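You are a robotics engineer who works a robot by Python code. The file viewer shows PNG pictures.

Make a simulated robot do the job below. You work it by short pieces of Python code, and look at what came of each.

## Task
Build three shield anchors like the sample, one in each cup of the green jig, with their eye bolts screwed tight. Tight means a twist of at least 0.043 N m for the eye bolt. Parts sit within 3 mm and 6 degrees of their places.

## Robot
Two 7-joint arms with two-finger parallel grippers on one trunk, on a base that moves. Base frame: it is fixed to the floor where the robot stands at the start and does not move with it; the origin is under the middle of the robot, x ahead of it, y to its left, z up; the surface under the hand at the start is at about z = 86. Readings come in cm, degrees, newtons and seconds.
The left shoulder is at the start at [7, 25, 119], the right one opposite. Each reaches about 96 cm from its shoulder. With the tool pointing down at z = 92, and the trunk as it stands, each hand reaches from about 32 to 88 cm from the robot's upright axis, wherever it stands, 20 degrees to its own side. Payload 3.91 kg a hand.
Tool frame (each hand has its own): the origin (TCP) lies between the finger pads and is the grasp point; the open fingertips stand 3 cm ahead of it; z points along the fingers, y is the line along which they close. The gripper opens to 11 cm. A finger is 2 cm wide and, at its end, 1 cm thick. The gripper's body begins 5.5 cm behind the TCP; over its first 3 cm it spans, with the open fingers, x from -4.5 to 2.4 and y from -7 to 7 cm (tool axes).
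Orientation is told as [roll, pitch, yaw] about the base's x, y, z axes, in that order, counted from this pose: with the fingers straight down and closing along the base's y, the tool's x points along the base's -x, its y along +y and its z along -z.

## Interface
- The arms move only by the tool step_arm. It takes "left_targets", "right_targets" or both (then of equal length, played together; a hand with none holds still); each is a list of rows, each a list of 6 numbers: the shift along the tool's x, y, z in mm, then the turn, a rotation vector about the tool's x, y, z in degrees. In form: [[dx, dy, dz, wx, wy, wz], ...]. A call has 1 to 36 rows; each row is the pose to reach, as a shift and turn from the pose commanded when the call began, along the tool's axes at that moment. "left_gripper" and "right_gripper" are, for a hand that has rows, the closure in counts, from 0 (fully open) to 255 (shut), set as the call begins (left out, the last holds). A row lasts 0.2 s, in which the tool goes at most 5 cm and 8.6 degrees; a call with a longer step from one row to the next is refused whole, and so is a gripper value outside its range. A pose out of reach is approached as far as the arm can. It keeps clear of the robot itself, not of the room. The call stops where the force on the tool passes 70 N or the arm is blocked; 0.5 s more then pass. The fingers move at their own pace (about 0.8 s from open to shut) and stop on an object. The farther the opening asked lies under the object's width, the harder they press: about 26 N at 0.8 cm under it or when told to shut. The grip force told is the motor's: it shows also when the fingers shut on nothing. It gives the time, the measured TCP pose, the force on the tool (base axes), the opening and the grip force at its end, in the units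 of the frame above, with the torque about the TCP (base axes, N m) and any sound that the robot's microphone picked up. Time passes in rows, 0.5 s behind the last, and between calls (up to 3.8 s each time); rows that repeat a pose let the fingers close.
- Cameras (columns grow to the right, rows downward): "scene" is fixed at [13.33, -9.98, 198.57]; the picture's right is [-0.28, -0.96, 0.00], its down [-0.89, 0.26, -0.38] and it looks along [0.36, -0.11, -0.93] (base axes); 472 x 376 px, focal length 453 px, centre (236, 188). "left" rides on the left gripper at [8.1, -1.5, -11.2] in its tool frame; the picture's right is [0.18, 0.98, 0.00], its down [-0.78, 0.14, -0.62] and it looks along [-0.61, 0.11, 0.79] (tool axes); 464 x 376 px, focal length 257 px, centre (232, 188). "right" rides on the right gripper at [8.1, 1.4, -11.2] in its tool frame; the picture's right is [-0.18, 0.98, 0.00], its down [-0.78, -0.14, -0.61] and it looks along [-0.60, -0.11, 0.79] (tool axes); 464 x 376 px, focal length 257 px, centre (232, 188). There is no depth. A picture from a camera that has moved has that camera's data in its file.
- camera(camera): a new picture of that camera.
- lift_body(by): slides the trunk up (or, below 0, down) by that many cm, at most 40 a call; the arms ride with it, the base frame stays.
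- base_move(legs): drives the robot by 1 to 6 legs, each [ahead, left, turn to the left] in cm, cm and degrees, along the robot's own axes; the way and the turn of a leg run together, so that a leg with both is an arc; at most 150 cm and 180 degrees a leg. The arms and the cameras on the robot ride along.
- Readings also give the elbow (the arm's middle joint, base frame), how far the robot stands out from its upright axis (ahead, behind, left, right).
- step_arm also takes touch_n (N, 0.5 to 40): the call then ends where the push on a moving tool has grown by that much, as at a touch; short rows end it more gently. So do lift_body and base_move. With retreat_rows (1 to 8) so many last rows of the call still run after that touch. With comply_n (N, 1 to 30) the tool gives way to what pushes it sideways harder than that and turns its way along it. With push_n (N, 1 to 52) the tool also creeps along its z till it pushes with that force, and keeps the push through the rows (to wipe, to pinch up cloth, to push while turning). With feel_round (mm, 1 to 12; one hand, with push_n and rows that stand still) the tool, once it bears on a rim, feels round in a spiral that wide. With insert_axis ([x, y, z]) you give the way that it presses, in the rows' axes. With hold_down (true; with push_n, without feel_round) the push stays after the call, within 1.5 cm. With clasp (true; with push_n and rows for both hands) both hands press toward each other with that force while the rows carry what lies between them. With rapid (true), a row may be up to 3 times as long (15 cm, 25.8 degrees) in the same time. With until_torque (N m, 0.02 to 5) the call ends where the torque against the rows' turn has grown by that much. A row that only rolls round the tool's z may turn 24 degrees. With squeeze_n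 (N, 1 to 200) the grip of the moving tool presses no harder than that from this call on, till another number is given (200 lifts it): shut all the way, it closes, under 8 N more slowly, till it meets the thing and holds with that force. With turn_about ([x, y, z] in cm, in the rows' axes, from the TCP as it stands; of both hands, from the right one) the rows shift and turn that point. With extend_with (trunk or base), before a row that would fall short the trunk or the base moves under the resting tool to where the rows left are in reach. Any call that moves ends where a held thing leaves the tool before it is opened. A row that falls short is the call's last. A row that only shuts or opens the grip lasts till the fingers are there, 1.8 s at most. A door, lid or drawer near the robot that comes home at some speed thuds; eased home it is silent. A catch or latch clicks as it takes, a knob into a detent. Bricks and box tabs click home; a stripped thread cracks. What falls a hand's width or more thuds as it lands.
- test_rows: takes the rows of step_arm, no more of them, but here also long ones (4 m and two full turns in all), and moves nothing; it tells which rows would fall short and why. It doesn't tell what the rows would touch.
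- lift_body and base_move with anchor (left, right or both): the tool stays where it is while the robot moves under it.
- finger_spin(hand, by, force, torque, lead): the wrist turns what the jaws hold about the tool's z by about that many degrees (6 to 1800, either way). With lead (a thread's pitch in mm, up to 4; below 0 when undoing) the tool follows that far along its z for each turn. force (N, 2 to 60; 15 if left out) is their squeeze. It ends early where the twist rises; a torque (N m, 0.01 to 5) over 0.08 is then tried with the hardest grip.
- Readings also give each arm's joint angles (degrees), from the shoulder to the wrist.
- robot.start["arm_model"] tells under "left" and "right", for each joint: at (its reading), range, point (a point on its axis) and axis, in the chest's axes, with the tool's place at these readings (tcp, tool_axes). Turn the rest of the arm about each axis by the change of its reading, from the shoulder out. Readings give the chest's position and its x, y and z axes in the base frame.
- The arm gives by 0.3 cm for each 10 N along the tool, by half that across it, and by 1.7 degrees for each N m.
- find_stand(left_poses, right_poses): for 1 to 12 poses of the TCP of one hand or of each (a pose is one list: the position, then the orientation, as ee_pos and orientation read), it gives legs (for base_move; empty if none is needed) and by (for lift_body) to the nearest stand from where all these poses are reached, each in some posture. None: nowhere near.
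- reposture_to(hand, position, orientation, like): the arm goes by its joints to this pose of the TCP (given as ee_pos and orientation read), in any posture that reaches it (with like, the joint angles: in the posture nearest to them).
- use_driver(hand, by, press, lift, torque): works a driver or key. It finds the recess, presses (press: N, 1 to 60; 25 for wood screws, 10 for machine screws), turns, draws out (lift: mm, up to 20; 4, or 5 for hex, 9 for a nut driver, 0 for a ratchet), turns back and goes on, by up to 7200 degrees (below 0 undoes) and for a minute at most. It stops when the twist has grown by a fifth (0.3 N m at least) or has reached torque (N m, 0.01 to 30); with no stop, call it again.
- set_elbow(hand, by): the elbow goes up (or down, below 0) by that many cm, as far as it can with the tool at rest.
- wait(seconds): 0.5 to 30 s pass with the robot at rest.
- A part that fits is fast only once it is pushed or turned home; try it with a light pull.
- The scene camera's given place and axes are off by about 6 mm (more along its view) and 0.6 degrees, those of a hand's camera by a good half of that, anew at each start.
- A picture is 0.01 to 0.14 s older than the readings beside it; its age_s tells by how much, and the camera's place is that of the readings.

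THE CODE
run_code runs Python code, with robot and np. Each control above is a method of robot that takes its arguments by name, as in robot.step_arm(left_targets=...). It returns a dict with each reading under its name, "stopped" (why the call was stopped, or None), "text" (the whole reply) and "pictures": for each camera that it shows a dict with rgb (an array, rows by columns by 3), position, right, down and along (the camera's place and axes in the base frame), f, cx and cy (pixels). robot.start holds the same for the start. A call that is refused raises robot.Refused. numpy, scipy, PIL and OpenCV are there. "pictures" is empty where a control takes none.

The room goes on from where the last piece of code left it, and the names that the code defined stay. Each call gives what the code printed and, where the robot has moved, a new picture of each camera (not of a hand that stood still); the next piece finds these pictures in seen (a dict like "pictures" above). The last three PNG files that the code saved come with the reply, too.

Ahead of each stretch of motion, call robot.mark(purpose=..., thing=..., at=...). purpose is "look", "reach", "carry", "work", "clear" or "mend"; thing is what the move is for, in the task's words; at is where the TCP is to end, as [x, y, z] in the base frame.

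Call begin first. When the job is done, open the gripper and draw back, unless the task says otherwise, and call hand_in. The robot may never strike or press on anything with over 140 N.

Request:
begin()

```text
The code runs in /workdir/runs/start0.
time: 0.0
left_ee_pos: [49.97, -2.09, 113.8]
left_orientation: [0.2, 0.1, 0.0]
left_force: [-0.3, 0.6, -0.8]
left_ft_torque: [-0.01, 0.01, -0.03]
left_finger_gap: 11.0
left_grasp_force: 0.1
left_joint angles: [95.3, 15.1, -75.0, 100.5, -81.9, 105.0, -92.9]
left_elbow: [45.77, 33.54, 123.16]
right_ee_pos: [45.02, -53.5, 117.46]
right_orientation: [0.0, 0.0, 0.0]
right_force: [0.1, 0.2, 0.1]
right_ft_torque: [0.01, 0.02, 0.02]
right_finger_gap: 11.02
right_grasp_force: 0.1
right_joint angles: [0.1, 109.6, 10.9, 104.7, 111.7, -95.0, 17.5]
right_elbow: [8.88, -62.68, 132.71]
trunk travel left (down, up): [-62.5, 31.5]
robot x, y, heading: [0.06, 0.17, -0.1]
stands out: [54.6, 29.0, 40.1, 70.6]
chest position: [0.4, -0.25, 118.95]
chest axes: [[1.0, 0.0, -0.0033], [0.0, 1.0, 0.0018], [0.0033, -0.0018, 1.0]]
at 0 s; pictures: scene, right, left
```

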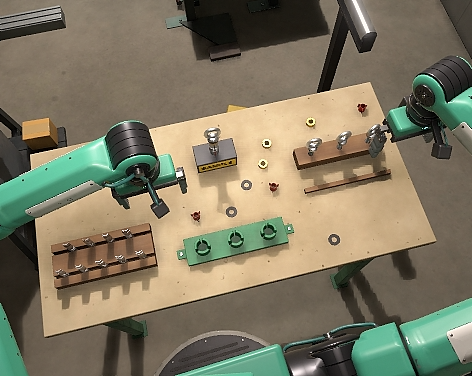

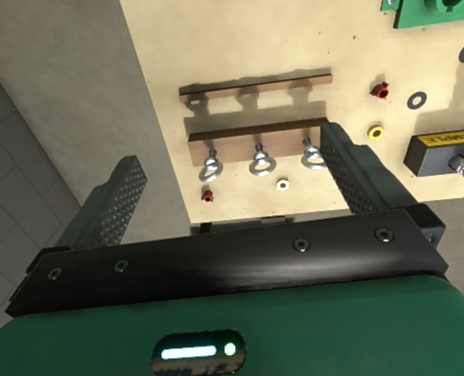

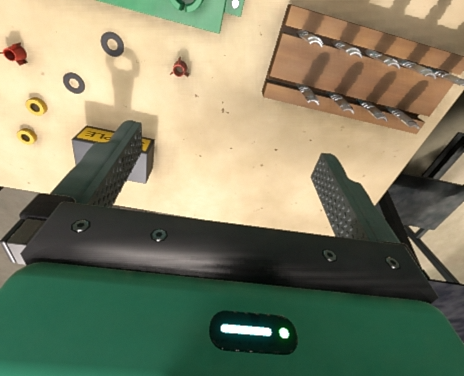

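```python
from PIL import Image
import cv2, json
print(robot.start.keys())
P=robot.start['pictures']
for k,v in P.items():
    print(k,{a:(b if a!='rgb' else b.shape) for a,b in v.items()})
def crop(p,box,s,name):
    im=p['rgb'] if isinstance(p,dict) else p
    x0,y0,x1,y1=box
    c=cv2.resize(np.ascontiguousarray(im[y0:y1,x0:x1]),None,fx=s,fy=s,interpolation=cv2.INTER_CUBIC)
    Image.fromarray(c).save(name)
crop(P['scene'],(160,90,410,280),5,'a.png')
crop(P['scene'],(40,200,180,310),8,'b.png')
crop(P['left'],(0,0,464,200),3,'c.png')
print(robot.start['arm_model'])
```

```text
dict_keys(['stopped', 'text', 'time', 'left_ee_pos', 'left_orientation', 'left_force', 'left_ft_torque', 'left_finger_gap', 'left_grasp_force', 'left_joint angles', 'left_elbow', 'right_ee_pos', 'right_orientation', 'right_force', 'right_ft_torque', 'right_finger_gap', 'right_grasp_force', 'right_joint angles', 'right_elbow', 'trunk travel left (down, up)', 'robot x, y, heading', 'stands out', 'chest position', 'chest axes', 'pictures', 'arm_model'])
scene {'position': array([ 13.33,  -9.98, 198.57]), 'right': array([-0.2814, -0.9596,  0.    ]), 'down': array([-0.888 ,  0.2604, -0.379 ]), 'along': array([ 0.3637, -0.1067, -0.9254]), 'f': 453.2, 'cx': 236.0, 'cy': 188.0, 'age_s': 0.073, 'rgb': (376, 472, 3)}
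right {'position': array([ 36.84, -52.01, 128.67]), 'right': array([1.783e-01, 9.839e-01, 1.000e-04]), 'down': array([ 0.776 , -0.1406,  0.6149]), 'along': array([ 0.605 , -0.1095, -0.7887]), 'f': 256.8, 'cx': 232.0, 'cy': 188.0, 'age_s': 0.048, 'rgb': (376, 464, 3)}
left {'position': array([ 41.94,  -3.74, 125.2 ]), 'right': array([-1.797e-01,  9.837e-01,  2.000e-04]), 'down': array([0.7758, 0.1415, 0.6149]), 'along': array([ 0.6049,  0.1107, -0.7886]), 'f': 256.8, 'cx': 232.0, 'cy': 188.0, 'age_s': 0.023, 'rgb': (376, 464, 3)}
{'left': {'at': [95.3, 15.14, -75.0, 100.54, -81.85, 105.02, -92.86], 'range': [[-66.0, 170.0], [-23.0, 147.0], [-147.0, 147.0], [2.0, 144.0], [-164.0, 164.0], [-115.0, 115.0], [-172.0, 172.0]], 'point': [[6.61, 17.65, 0.02], [6.61, 25.21, 0.01], [18.14, 28.35, 1.11], [45.5, 33.8, 4.25], [48.02, 22.56, 7.63], [49.2, -1.69, 14.22], [49.23, -1.71, 8.72]], 'axis': [[0.0, -1.0, 0.0018], [-0.0956, 0.0018, 0.9954], [-0.9609, -0.2613, -0.0918], [0.1596, -0.2515, -0.9546], [-0.0467, 0.964, -0.2618], [0.9987, 0.0499, 0.0054], [-0.0055, 0.0024, 1.0]], 'slides': [False, False, False, False, False, False, False], 'tcp': [49.3, -1.74, -4.78], 'tool_axes': [[-1.0, 0.0, -0.0055], [0.0, 1.0, -0.0024], [0.0055, -0.0024, -1.0]]}, 'right': {'at': [0.13, 109.56, 10.9, 104.68, 111.69, -95.03, 17.51], 'range': [[-66.0, 170.0], [-23.0, 147.0], [-147.0, 147.0], [2.0, 144.0], [-164.0, 164.0], [-115.0, 115.0], [-172.0, 172.0]], 'point': [[6.61, -17.23, 0.09], [6.61, -24.79, 0.1], [6.59, -36.09, 4.14], [8.5, -62.33, 13.93], [20.23, -60.56, 15.76], [44.12, -53.01, 18.08], [44.15, -53.03, 12.58]], 'axis': [[0.0, -1.0, 0.0018], [-1.0, 0.0, -0.0055], [-0.0019, -0.9417, 0.3365], [-0.1942, 0.3304, 0.9236], [0.9494, 0.3002, 0.0922], [0.3011, -0.9536, 0.0043], [0.0058, -0.0027, -1.0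]], 'slides': [False, False, False, False, False, False, False], 'tcp': [44.23, -53.06, -0.92], 'tool_axes': [[-1.0, -0.0003, -0.0058], [-0.0003, 1.0, -0.0027], [0.0058, -0.0027, -1.0]]}}
at 0 s; pictures: a.png, b.png, c.png
```

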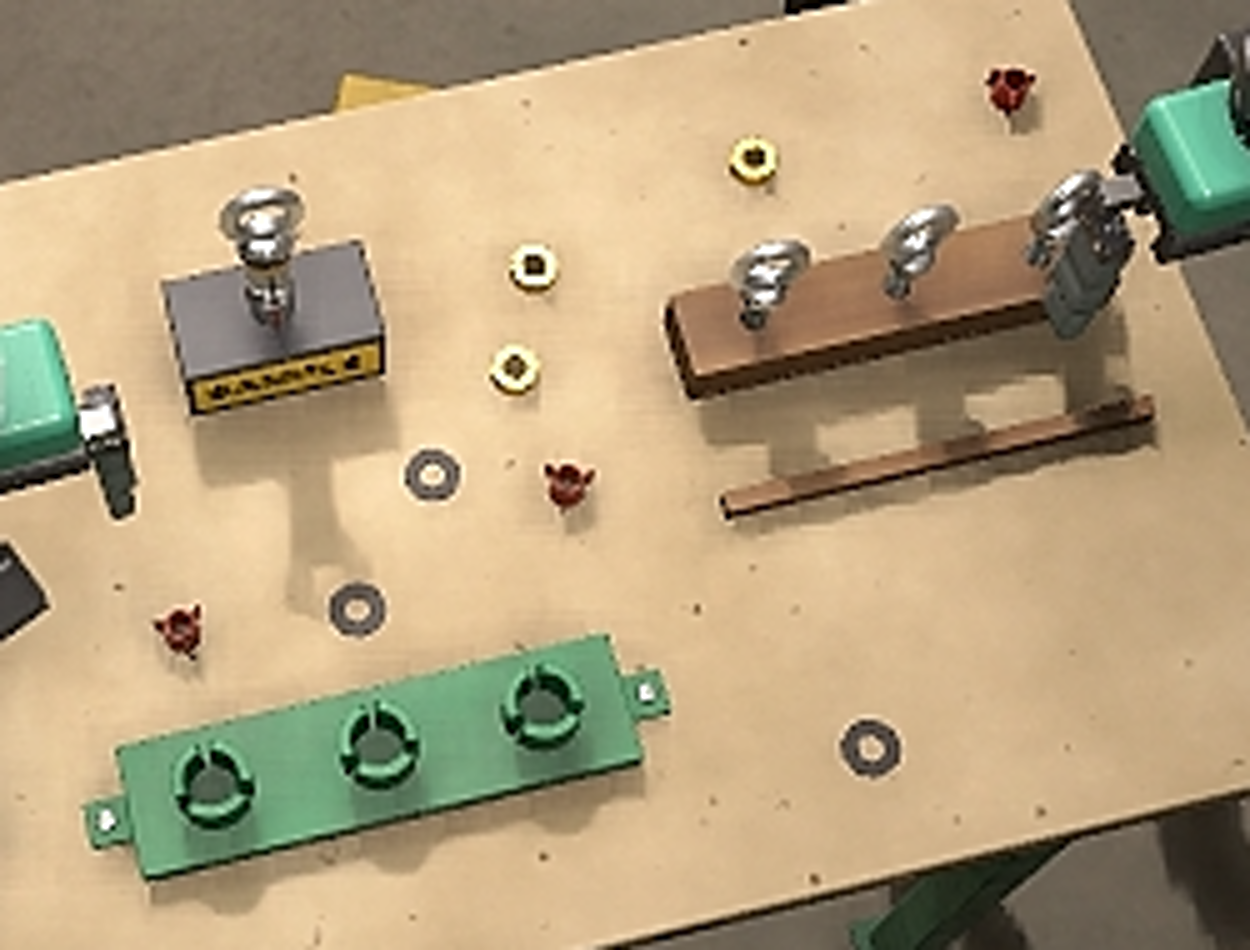

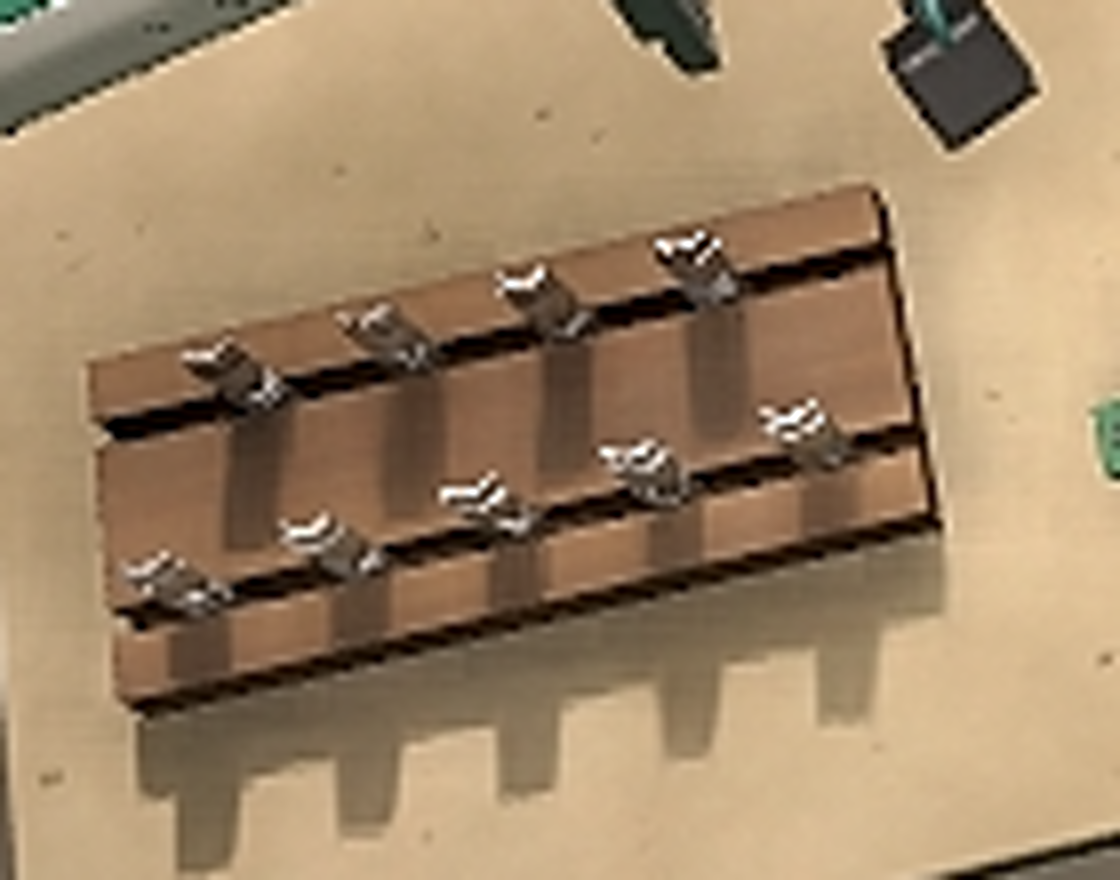

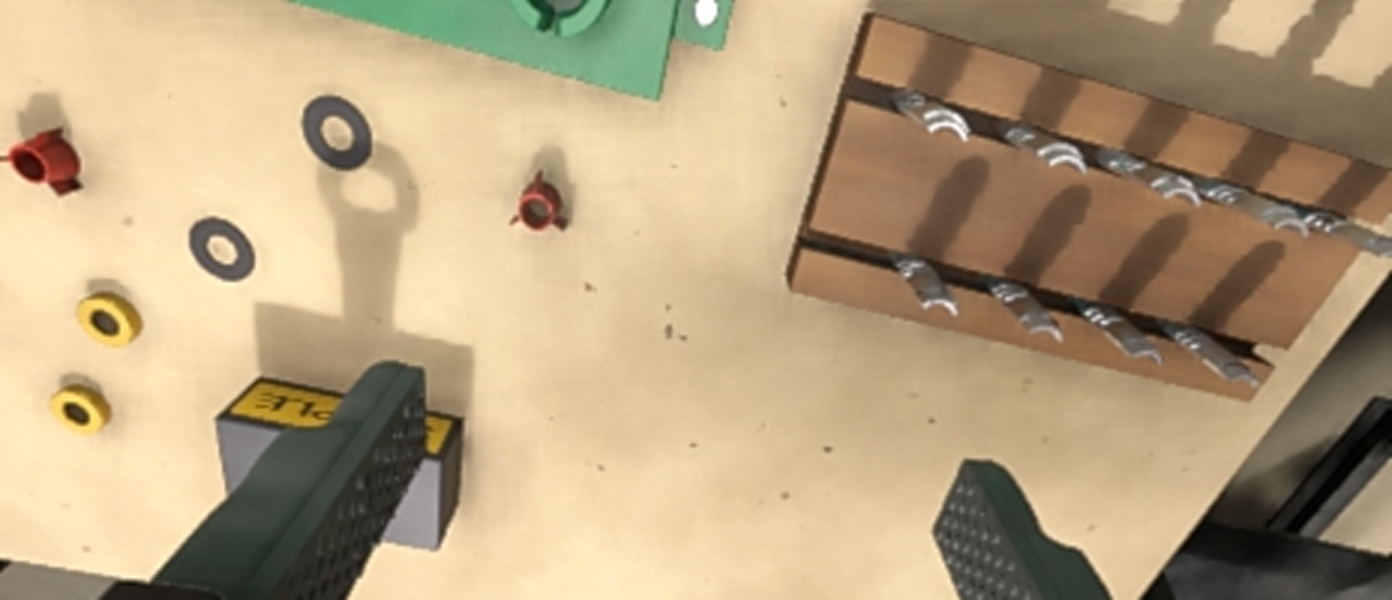

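```python
crop(P['scene'],(185,115,245,185),14,'a.png')
crop(P['right'],(170,0,464,230),4,'b.png')
crop(P['scene'],(170,205,300,275),9,'c.png')
```

```text
at 0 s; pictures: a.png, b.png, c.png
```

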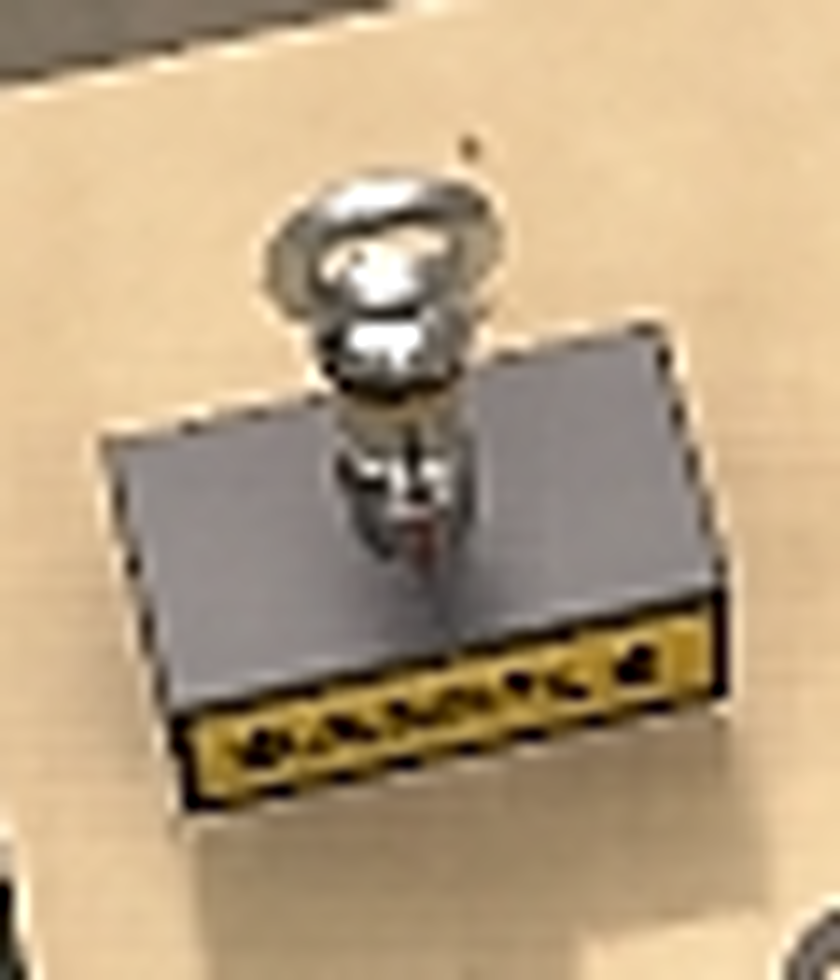

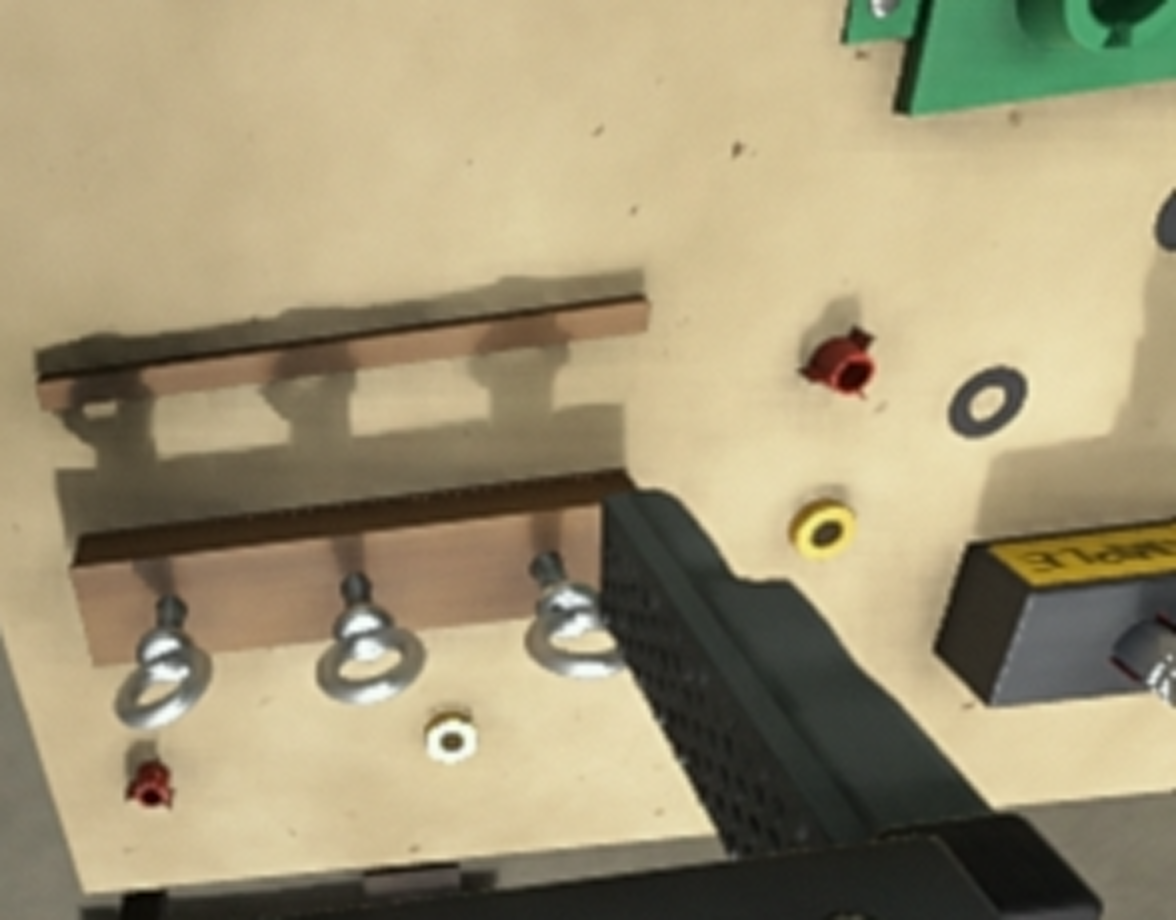

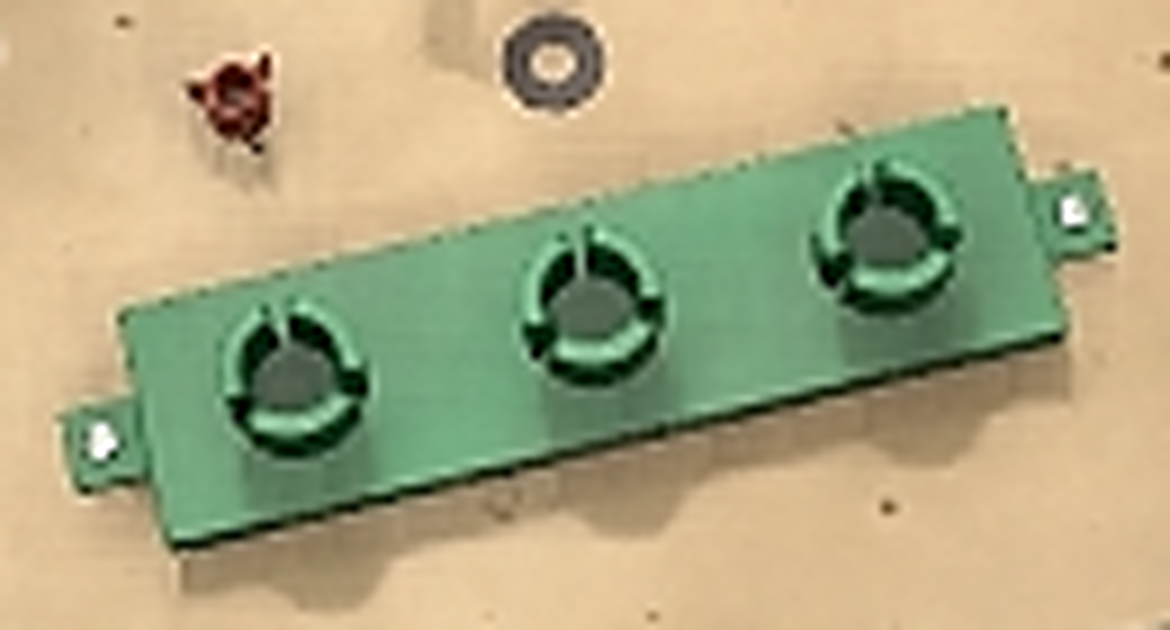

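```python
from scipy.spatial.transform import Rotation as Rot
def ray(p,u,v):
    d=p['along']+p['right']*(u-p['cx'])/p['f']+p['down']*(v-p['cy'])/p['f']
    return np.array(p['position'],float),d/np.linalg.norm(d)
def onz(p,u,v,z):
    o,d=ray(p,u,v); return o+d*(z-o[2])/d[2]
def proj(p,X):
    X=np.asarray(X,float); d=X-p['position']
    w=d@p['along']
    return np.stack([p['cx']+p['f']*(d@p['right'])/w,p['cy']+p['f']*(d@p['down'])/w],-1)
def tri(obs):
    A=np.zeros((3,3));b=np.zeros(3)
    for p,u,v in obs:
        o,d=ray(p,u,v);M=np.eye(3)-np.outer(d,d);A+=M;b+=M@o
    X=np.linalg.solve(A,b)
    return X,[np.round(proj(p,X)-[u,v],1) for p,u,v in obs]
S,L,R=P['scene'],P['left'],P['right']
def sa(x,y): return (160+x/5,90+y/5)
def la(x,y): return (x/3,y/3)
def ra(x,y): return (170+x/4,y/4)
print('washer2',tri([(S,*sa(433,475)),(L,*la(222,249)),(R,*ra(988,401))]))
print('washer1',tri([(S,*sa(357,609)),(L,*la(337,133))]))
print('ring1',tri([(S,*sa(515,368)),(L,*la(107,321)),(R,*ra(825,533))]))
print('ring2',tri([(S,*sa(534,266)),(L,*la(78,410))]))
print('ring3',tri([(S,*sa(754,158)),(R,*ra(451,741))]))
print('nut2 top',tri([(S,*sa(568,478)),(L,*la(28,163)),(R,*ra(853,374))]))
print('nut1 top',tri([(S,*sa(180,625)),(L,*la(539,209))]))
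print('nut3 top',tri([(S,*sa(1012,85)),(R,*ra(150,795))]))
print('screw L',tri([(S,*sa(106,821)),(L,*la(706,10))]))
print('screw R',tri([(S,*sa(647,692)),(R,*ra(882,2))]))
for n,(x,y) in dict(c1=(213,782),c2=(378,741),c3=(543,702),w3=(871,748),sample=(268,300),b1=(754,320),b2=(898,290),b3=(1040,255)).items():
    print(n,onz(S,*sa(x,y),86),onz(S,*sa(x,y),89))
```

```text
washer2 (array([ 56.92579747, -24.99678247,  86.49726741]), [array([-2.6,  2.4]), array([-4.8,  0.3]), array([-2.6,  2.2])])
washer1 (array([ 51.9886976 , -19.98110441,  82.77177562]), [array([-0.1,  2. ]), array([-1.4,  3.6])])
ring1 (array([ 61.47855316, -31.01691626,  87.09978886]), [array([-2.5,  2.3]), array([-4.3,  0.8]), array([-2.6,  1.6])])
ring2 (array([ 68.78452965, -35.44853186,  84.29955851]), [array([0.3, 0.5]), array([0.3, 1. ])])
ring3 (array([ 69.22739485, -47.89620429,  88.75062277]), [array([-0.5,  2.1]), array([-0.9,  2.8])])
nut2 top (array([ 54.0300705 , -31.588237  ,  88.27023932]), [array([-2.3,  2.5]), array([-5. ,  0.7]), array([-2.7,  2.3])])
nut1 top (array([ 54.07460701, -10.4173741 ,  81.71065739]), [array([-0.7,  2.5]), array([-2.7,  3.6])])
nut3 top (array([ 69.74340852, -63.36111711,  88.80821799]), [array([-1. ,  1.6]), array([-1.4,  2. ])])
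screw L (array([43.38268801, -3.86924927, 88.23649017]), [array([-3. ,  1.2]), array([-6.7, -0.4])])
screw R (array([ 41.87931263, -32.5360064 ,  88.68278963]), [array([0.5, 0.9]), array([0.2, 2.2])])
c1 [ 44.52871928 -10.26005532  86.        ] [ 43.69727078 -10.25259182  89.        ]
c2 [ 44.23516676 -18.94121916  86.        ] [ 43.41154145 -18.70240191  89.        ]
c3 [ 43.8349452  -27.71322644  86.        ] [ 43.02198583 -27.24063446  89.        ]
w3 [ 36.76339466 -43.10171322  86.        ] [ 36.13889271 -42.21901677  89.        ]
sample [ 70.27697359 -20.19679009  86.        ] [ 68.75933194 -19.92451177  89.        ]
b1 [ 61.50659822 -45.69956721  86.        ] [ 60.22268781 -44.74763773  89.        ]
b2 [ 61.00446796 -54.03178785  86.        ] [ 59.73393936 -52.85780399  89.        ]
b3 [ 60.82164697 -62.47320972  86.        ] [ 59.55599057 -61.07426125  89.        ]
at 0 s; pictures: none, as the robot has not moved
```

```python
def rect(p,z,x0=30,x1=85,y0=-70,y1=35,s=12):
    # top view: up=+x, left=+y
    xs=np.arange(x1,x0,-1/s); ys=np.arange(y1,y0,-1/s)
    X,Y=np.meshgrid(xs,ys,indexing='ij')
    uv=proj(p,np.stack([X,Y,np.full_like(X,z)],-1)).astype(np.float32)
    return cv2.remap(p['rgb'],uv[...,0]-0.5,uv[...,1]-0.5,cv2.INTER_CUBIC)
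for n,p in zip('abc',(S,L,R)):
    Image.fromarray(rect(p,86)).save(n+'.png')
print(robot.start['text'])
```

```text
time: 0.0
left_ee_pos: [49.97, -2.09, 113.8]
left_orientation: [0.2, 0.1, 0.0]
left_force: [-0.3, 0.6, -0.8]
left_ft_torque: [-0.01, 0.01, -0.03]
left_finger_gap: 11.0
left_grasp_force: 0.1
left_joint angles: [95.3, 15.1, -75.0, 100.5, -81.9, 105.0, -92.9]
left_elbow: [45.77, 33.54, 123.16]
right_ee_pos: [45.02, -53.5, 117.46]
right_orientation: [0.0, 0.0, 0.0]
right_force: [0.1, 0.2, 0.1]
right_ft_torque: [0.01, 0.02, 0.02]
right_finger_gap: 11.02
right_grasp_force: 0.1
right_joint angles: [0.1, 109.6, 10.9, 104.7, 111.7, -95.0, 17.5]
right_elbow: [8.88, -62.68, 132.71]
trunk travel left (down, up): [-62.5, 31.5]
robot x, y, heading: [0.06, 0.17, -0.1]
stands out: [54.6, 29.0, 40.1, 70.6]
chest position: [0.4, -0.25, 118.95]
chest axes: [[1.0, 0.0, -0.0033], [0.0, 1.0, 0.0018], [0.0033, -0.0018, 1.0]]
at 0 s; pictures: a.png, b.png, c.png
```

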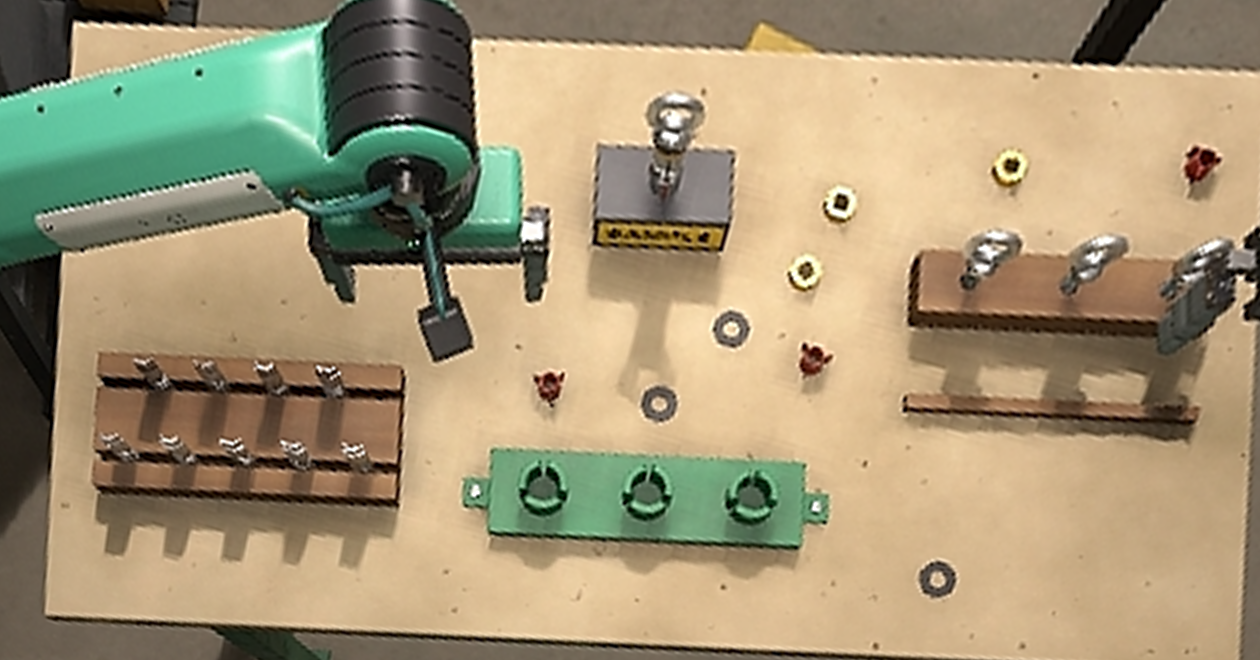

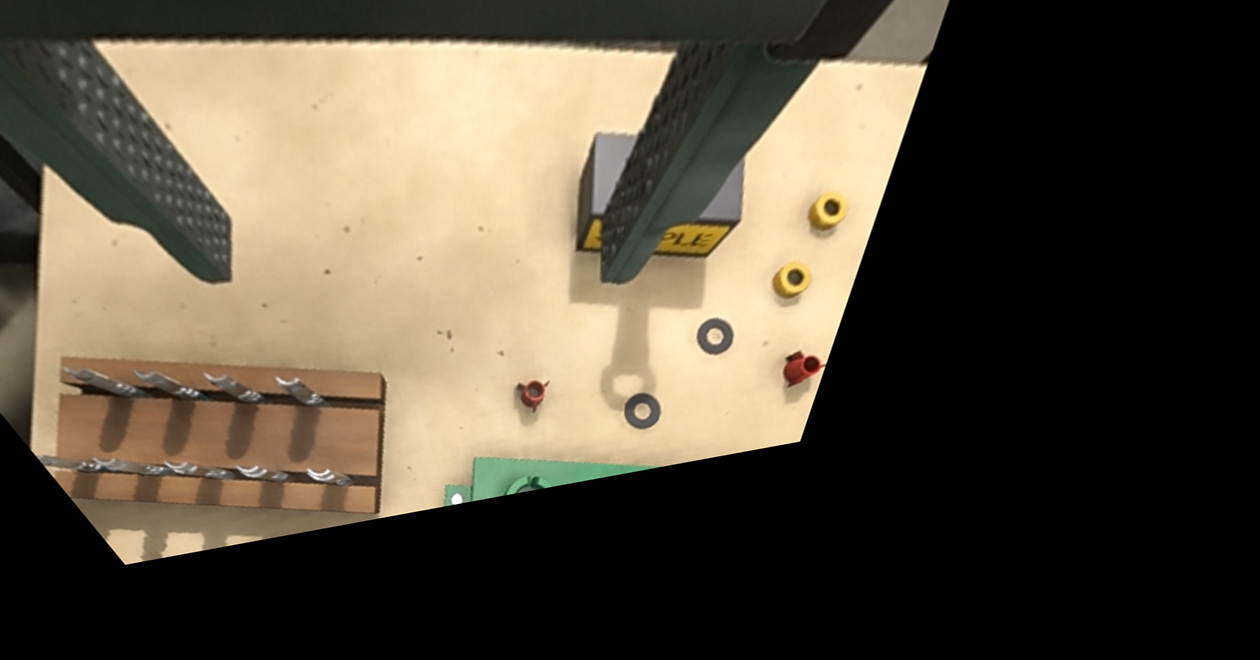

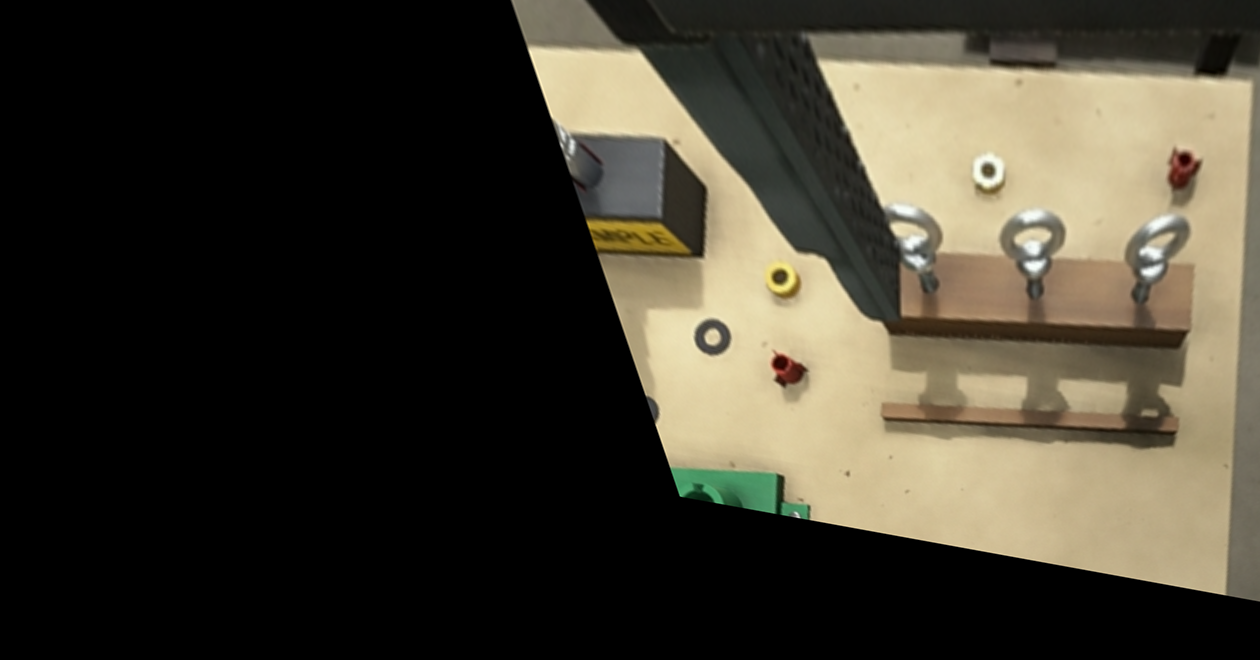

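```python
from scipy.interpolate import CubicSpline, PchipInterpolator
from scipy.spatial.transform import Slerp, RotationSpline
R0=np.diag([-1.,1,-1])
def RR(roll=0,pitch=0,yaw=0): return Rot.from_euler('xyz',[roll,pitch,yaw],degrees=True).as_matrix()@R0
def rpy(Rm): return Rot.from_matrix(Rm@R0).as_euler('xyz',degrees=True)
def ortho(M):
    u,s,vt=np.linalg.svd(M); return u@vt
def camR(p): return ortho(np.stack([p['right'],p['down'],p['along']],1))
Ry04=RR(0,0,0.04)
MR={'left':Ry04.T@camR(L),'right':Ry04.T@camR(R)}
MC={'left':np.array([8.1,-1.45,-11.2]),'right':np.array([8.1,1.45,-11.2])}
def toolpose(h,p):
    Rt=camR(p)@MR[h].T
    return np.array(p['position'])-Rt@MC[h],Rt
cur={h:toolpose(h,P[h]) for h in('left','right')}
cmd={h:(cur[h][0].copy(),cur[h][1].copy()) for h in cur}
shots=[('scene',S),('left',L),('right',R)]
log=[]
def mkrows(h,wps,speed=18.,wspeed=38.,frm=None,minrows=2,hold=0):
    # wps: list of (pos,R); smooth path from the present pose
    p0,Rs=frm if frm is not None else cmd[h]
    ps=[p0]+[np.array(w[0],float) for w in wps]; Rl=[Rs]+[w[1] for w in wps]
    T=[0.]
    for i in range(1,len(ps)):
        d=np.linalg.norm(ps[i]-ps[i-1]); a=np.degrees(Rot.from_matrix(Rl[i-1].T@Rl[i]).magnitude())
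        T.append(T[-1]+max(d/speed,a/wspeed,1e-3))
    T=np.array(T)
    fp=PchipInterpolator(T,np.array(ps),axis=0); fr=Slerp(T,Rot.from_matrix(np.array(Rl)))
    n=max(minrows,int(np.ceil(T[-1]/0.2))+2)
    while True:
        w=np.minimum(1,np.minimum(np.arange(1,n+1),np.arange(n,0,-1))/2.5)
        s=np.clip(np.cumsum(w)/w.sum()*T[-1],0,T[-1])
        pp=fp(s); rr=fr(s)
        dp=np.linalg.norm(np.diff(np.vstack([p0,pp]),axis=0),axis=1).max()
        al=Rot.concatenate([Rot.from_matrix(Rs[None]),rr]); da=np.degrees((al[:-1].inv()*al[1:]).magnitude()).max()
        if dp<4.8 and da<8.4: break
        n+=1
    rows=[[*(Rs.T@(pp[i]-p0)*10),*Rot.from_matrix(Rs.T@rr[i].as_matrix()).as_rotvec(degrees=True)] for i in range(n)]
    rows=[[float(x) for x in r] for r in rows]
    return rows+[rows[-1]]*hold
def upd(r,h,show=True):
    p=r['pictures'].get(h) if r.get('pictures') else None
    if p is None: p=robot.camera(camera=h)['pictures'][h]
    cur[h]=toolpose(h,p); p['gap']=r[h+'_finger_gap']; p['tool']=cur[h]; shots.append((h,p)); log.append(r)
    if show: print(f"#{len(shots)-1} t={r['time']} {h} cam-pose",np.round(cur[h][0],2),np.round(rpy(cur[h][1]),2),'read',r[h+'_ee_pos'],r[h+'_orientation'],'err',np.round(cur[h][0]-cmd[h][0],2),'F',r[h+'_force'],'T',r[h+'_ft_torque'],'gap',r[h+'_finger_gap'],'gf',r[h+'_grasp_force'],'stop',r['stopped'])
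    return p
def go(h,wps,grip=None,speed=18.,wspeed=38.,hold=0,minrows=2,**kw):
    rows=mkrows(h,wps,speed,wspeed,hold=hold,minrows=minrows)
    a={h+'_targets':rows}
    if grip is not None: a[h+'_gripper']=int(round(grip))
    r=robot.step_arm(**a,**kw)
    cmd[h]=(np.array(wps[-1][0],float),wps[-1][1].copy())
    p=upd(r,h)
    if r['stopped'] : cmd[h]=(cur[h][0].copy(),cur[h][1].copy())
    extra=[l for l in r['text'].split('\n') if not any(l.startswith(k) for k in('time','left_','right_','trunk','robot x','stands','chest'))]
    if extra: print('   ',extra)
    return r
def test(h,wps,**k):
    return robot.test_rows(**{h+'_targets':mkrows(h,wps,**k)})['text']
def G(gap): return 255*(1-gap/11.0)
print(cur)
print(test('left',[((61,-15,99),RR(0,-20,-25))]))
print(test('left',[((61,-15,99),RR(0,-20,-25)),((52,-9.3,96),RR(0,0,0)),((52,-9.3,89.5),RR(0,0,0))]))
```

```text
{'left': (array([ 50.03898574,  -2.28434549, 114.        ]), array([[-9.99999756e-01, -6.98131644e-04, -2.68777716e-16],
       [-6.98131644e-04,  9.99999756e-01,  1.49380904e-16],
       [-2.99324482e-16, -1.42992241e-16, -1.00000000e+00]])), 'right': (array([ 44.94101032, -53.45434478, 117.47      ]), array([[-9.99999756e-01, -6.98131644e-04,  1.85614678e-16],
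       [-6.98131644e-04,  9.99999756e-01,  7.83164613e-17],
       [ 1.27854427e-16, -7.93633128e-17, -1.00000000e+00]]))}
every row is in reach
every row is in reach
at 0 s; pictures: scene
```

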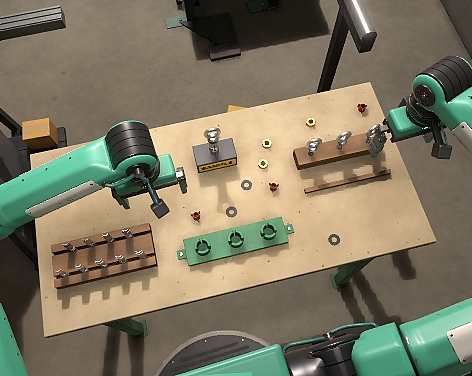

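```python
robot.mark(purpose="look",thing="sample shield anchor",at=[62,-15.7,99])
r=go('left',[((62,-15.7,99),RR(0,-25,-28))])
p=shots[-1][1]
crop(p,(130,40,330,240),5,'a.png')
```

```text
#3 t=3.0 left cam-pose [ 61.84 -15.6   99.  ] [  0.03 -24.88 -28.17] read [61.92, -15.59, 98.97] [0.1, -24.9, -28.1] err [-0.16  0.1  -0.  ] F [1.1, -0.2, -0.1] T [-0.01, 0.0, 0.01] gap 11.0 gf 0.0 stop None
    ["left joints allow a turn about the tool's z of: [50.0, -330.0]"]
at 3 s; pictures: scene, left, a.png
```

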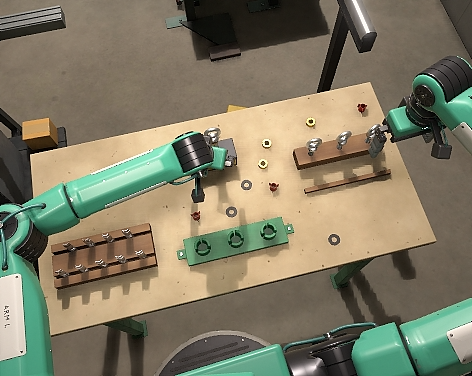

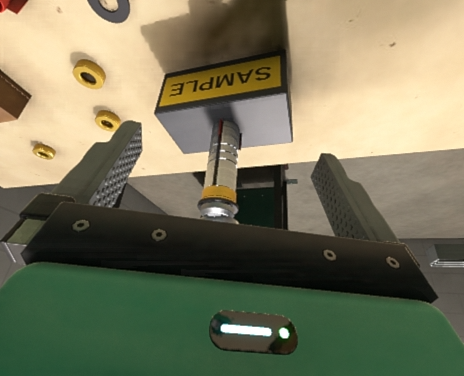

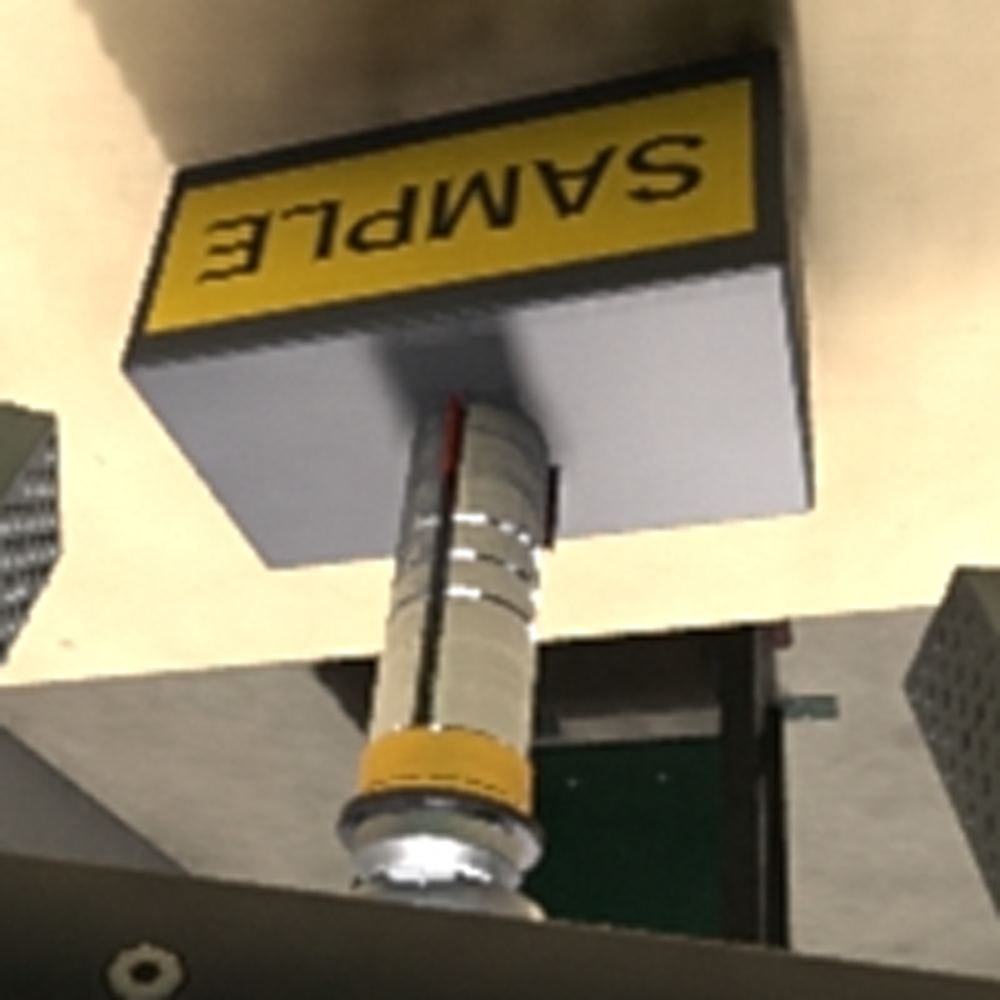

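```python
def plane_view(p,C,ex,ey,w,h,s,grid=1.0,lab=True):
    # picture of the plane through C spanned by ex (to the right), ey (up)
    C=np.array(C,float);ex=np.array(ex,float);ey=np.array(ey,float)
    a=(np.arange(int(w*s))+.5)/s-w/2; b=h/2-(np.arange(int(h*s))+.5)/s
    B,A=np.meshgrid(b,a,indexing='ij')
    uv=proj(p,C+A[...,None]*ex+B[...,None]*ey).astype(np.float32)
    im=cv2.remap(p['rgb'],uv[...,0]-0.5,uv[...,1]-0.5,cv2.INTER_CUBIC)
    if grid:
        for k in np.arange(-int(w/2/grid),int(w/2/grid)+1):
            x=int((k*grid+w/2)*s); cv2.line(im,(x,0),(x,12),(0,0,255),1); cv2.line(im,(x,im.shape[0]-12),(x,im.shape[0]),(0,0,255),1)
            if lab: cv2.putText(im,f'{k*grid:g}',(x+2,24),0,0.4,(0,0,255),1)
        for k in np.arange(-int(h/2/grid),int(h/2/grid)+1):
            y=int((h/2-k*grid)*s); cv2.line(im,(0,y),(12,y),(0,0,255),1); cv2.line(im,(im.shape[1]-12,y),(im.shape[1],y),(0,0,255),1)
            if lab: cv2.putText(im,f'{k*grid:g}',(14,y+4),0,0.4,(0,0,255),1)
    return im
def save(im,n): Image.fromarray(np.ascontiguousarray(im)).save(n)
p3=shots[3][1]
def ca(x,y): return (130+x/5,40+y/5)
print('front top right',tri([(p3,*ca(122,369)),(L,*la(217,418)),(R,*ra(1028,589))]))
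print('front top left',tri([(p3,*ca(781,264)),(L,*la(447,452))]))
print('back top left',tri([(p3,*ca(812,507)),(L,*la(438,548))]))
print('back top right',tri([(p3,*ca(272,568)),(R,*ra(994,706))]))
print('front bot right',tri([(p3,*ca(176,171)),(L,*la(259,378)),(R,*ra(968,546))]))
print('front bot left',tri([(p3,*ca(774,43)),(L,*la(463,418))]))
C=np.array([66.9,-18.6,95]); d=C-p3['position']; d[2]=0; d/=np.linalg.norm(d)
save(plane_view(p3,C,[d[1],-d[0],0],[0,0,1],8,12,80),'a.png')
crop(p3,(0,0,150,170),6,'b.png')
```

```text
front top right (array([ 63.43935826, -23.72373774,  90.76109964]), [array([-0.5, -0.1]), array([ 0.5, -0.9]), array([-0.,  1.])])
front top left (array([ 63.02230726, -12.56837383,  91.74414945]), [array([ 1.7, -2. ]), array([-1. ,  0.6])])
back top left (array([ 69.64252267, -13.13707765,  90.92115028]), [array([-0.8,  0.6]), array([ 0.5, -0.2])])
back top right (array([ 69.09799971, -23.80429713,  90.96587249]), [array([0.2, 0.5]), array([-0.2, -0.3])])
front bot right (array([ 63.49397574, -23.69704352,  86.14553495]), [array([0. , 2.4]), array([ 0.6, -0.4]), array([-0.2, -0.6])])
front bot left (array([ 63.84539143, -12.84649669,  86.23365105]), [array([-0.7,  2. ]), array([ 0.6, -0.7])])
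at 3 s; pictures: a.png, b.png
```

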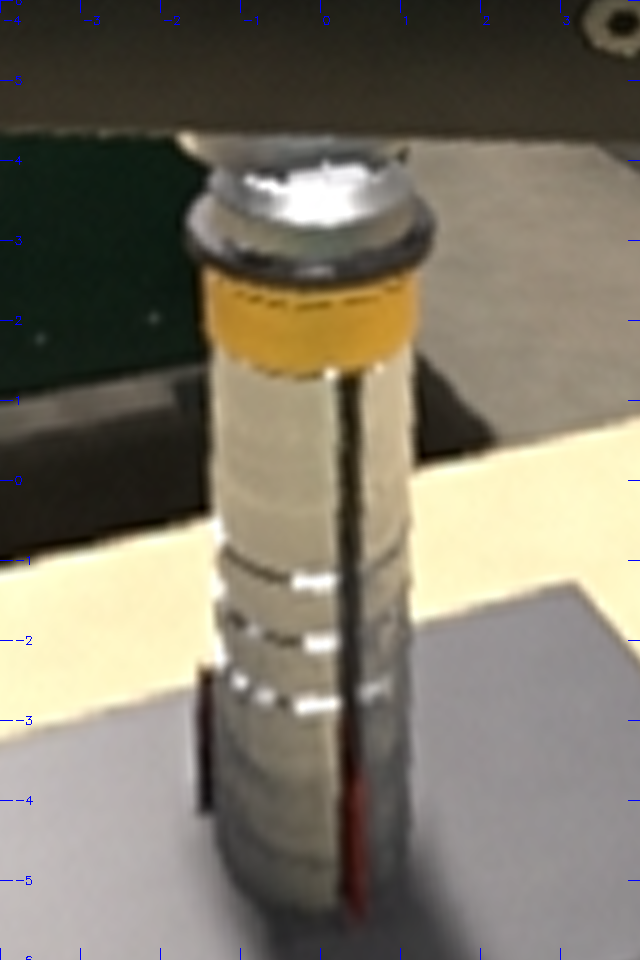

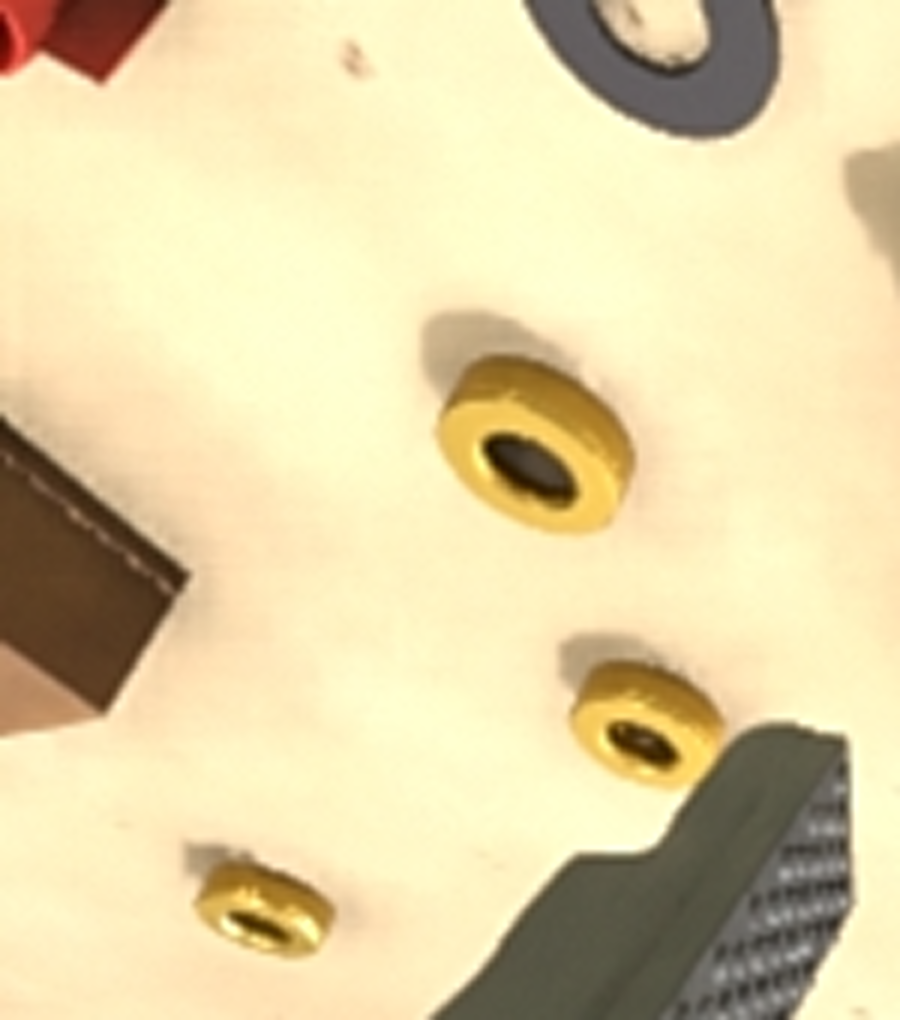

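```python
robot.mark(purpose="reach",thing="first red cone nut",at=[52.1,-9.3,93.5])
r=go('left',[((55,-11.2,97.5),RR(0,-9,-23)),((52.1,-9.3,93.5),RR(0,0,-20))],grip=G(4.6))
p=shots[-1][1]
crop(p,(140,20,330,190),6,'a.png')
```

```text
#4 t=4.6 left cam-pose [51.89 -8.98 93.67] [-1.200e-01  1.000e-02 -2.008e+01] read [52.08, -8.94, 93.53] [-0.2, -0.1, -20.0] err [-0.21  0.32  0.17] F [0.4, 0.9, -0.2] T [0.01, -0.01, 0.0] gap 4.59 gf 0.0 stop None
    ["left joints allow a turn about the tool's z of: [50.0, -290.0]"]
at 5 s; pictures: scene, left, a.png
```

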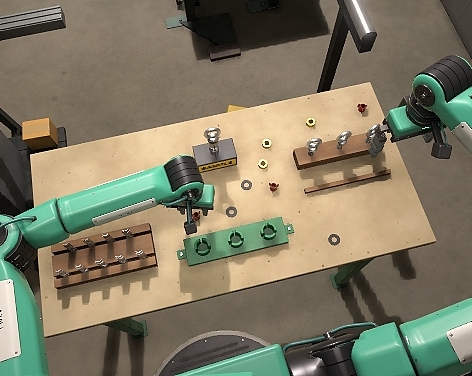

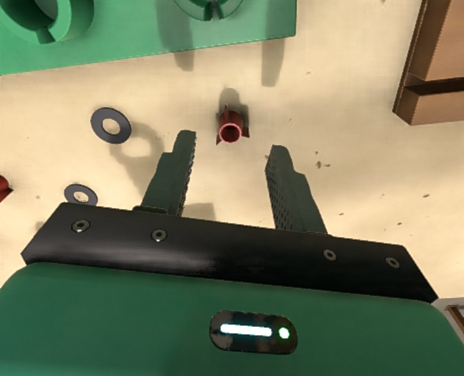

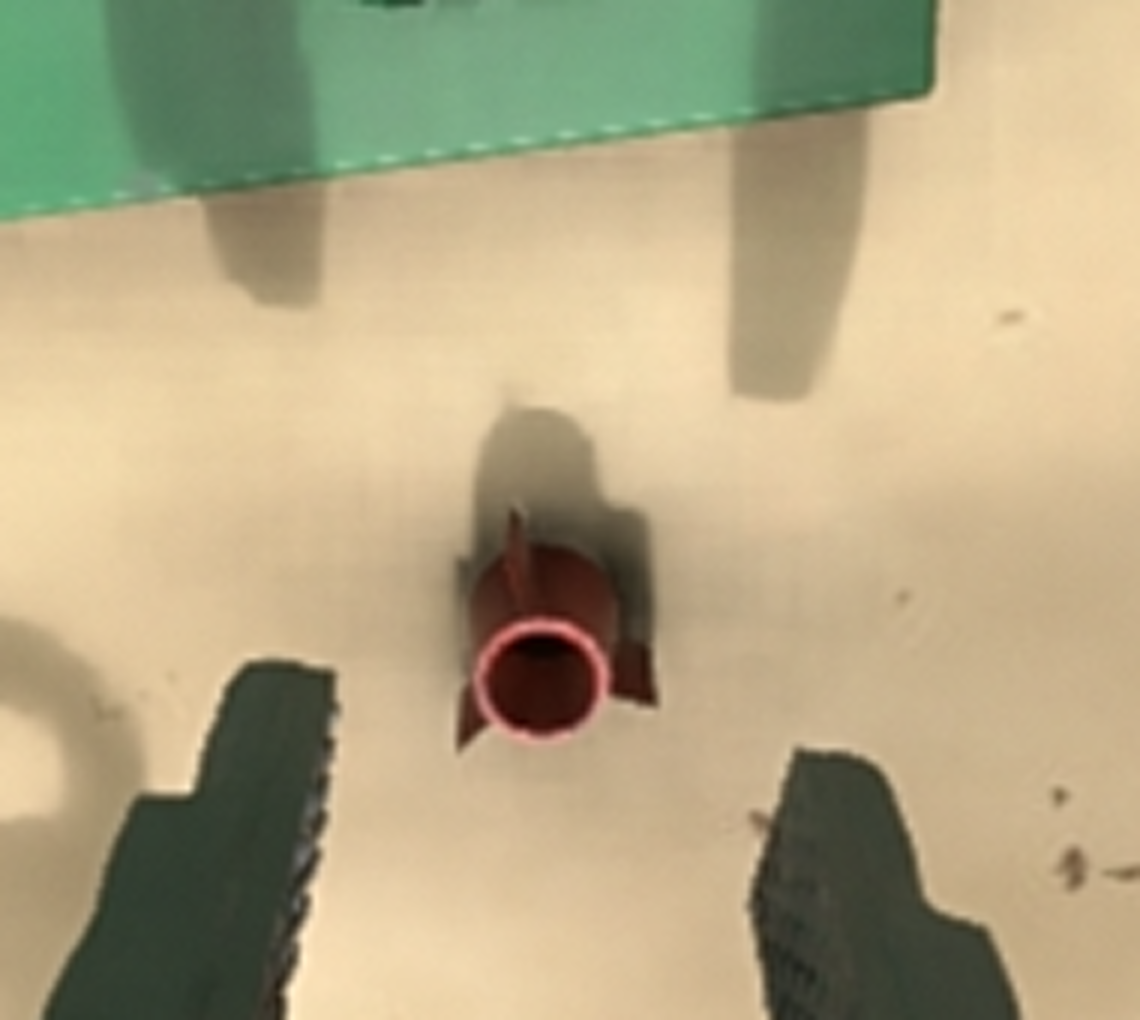

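```python
print(toolpose('left',seen['left'])[0], seen['left']['age_s'])
for i in range(3):
    r=robot.camera(camera='left'); p=r['pictures']['left']; t=toolpose('left',p)
    print(r.get('time'),np.round(t[0],3),np.round(rpy(t[1]),2),r.get('left_ee_pos'),r.get('left_orientation'),r.get('left_joint angles'),p['age_s'])
print(r['text']); print(log[-1]['text'])
```

```text
[51.88555414 -8.97978812 93.66546907] 0.03
None [51.886 -8.98  93.665] [-1.200e-01  1.000e-02 -2.008e+01] None None None 0.03
None [51.886 -8.98  93.665] [-1.200e-01  1.000e-02 -2.008e+01] None None None 0.03
None [51.886 -8.98  93.665] [-1.200e-01  1.000e-02 -2.008e+01] None None None 0.03
taken
time: 4.6
left_ee_pos: [52.08, -8.94, 93.53]
left_orientation: [-0.2, -0.1, -20.0]
left_force: [0.4, 0.9, -0.2]
left_ft_torque: [0.01, -0.01, 0.0]
left_finger_gap: 4.59
left_grasp_force: 0.0
left_joint angles: [83.7, 7.2, -91.9, 92.3, -96.5, 87.2, -114.6]
left_elbow: [46.66, 28.37, 114.46]
right_ee_pos: [45.05, -53.52, 117.44]
right_orientation: [0.1, 0.1, 0.0]
right_force: [0.0, 0.6, -0.5]
right_ft_torque: [0.01, 0.05, 0.01]
right_finger_gap: 11.02
right_grasp_force: 0.0
right_joint angles: [0.0, 109.7, 11.0, 104.6, 111.8, -95.1, 17.5]
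right_elbow: [9.14, -62.67, 132.5]
left joints allow a turn about the tool's z of: [50.0, -290.0]
trunk travel left (down, up): [-62.5, 31.5]
robot x, y, heading: [0.06, 0.17, -0.1]
stands out: [56.8, 29.0, 33.5, 70.6]
chest position: [0.41, -0.24, 118.83]
chest axes: [[1.0, 0.0, -0.0034], [0.0, 1.0, 0.002], [0.0034, -0.002, 1.0]]
at 5 s; pictures: none, as the robot has not moved
```

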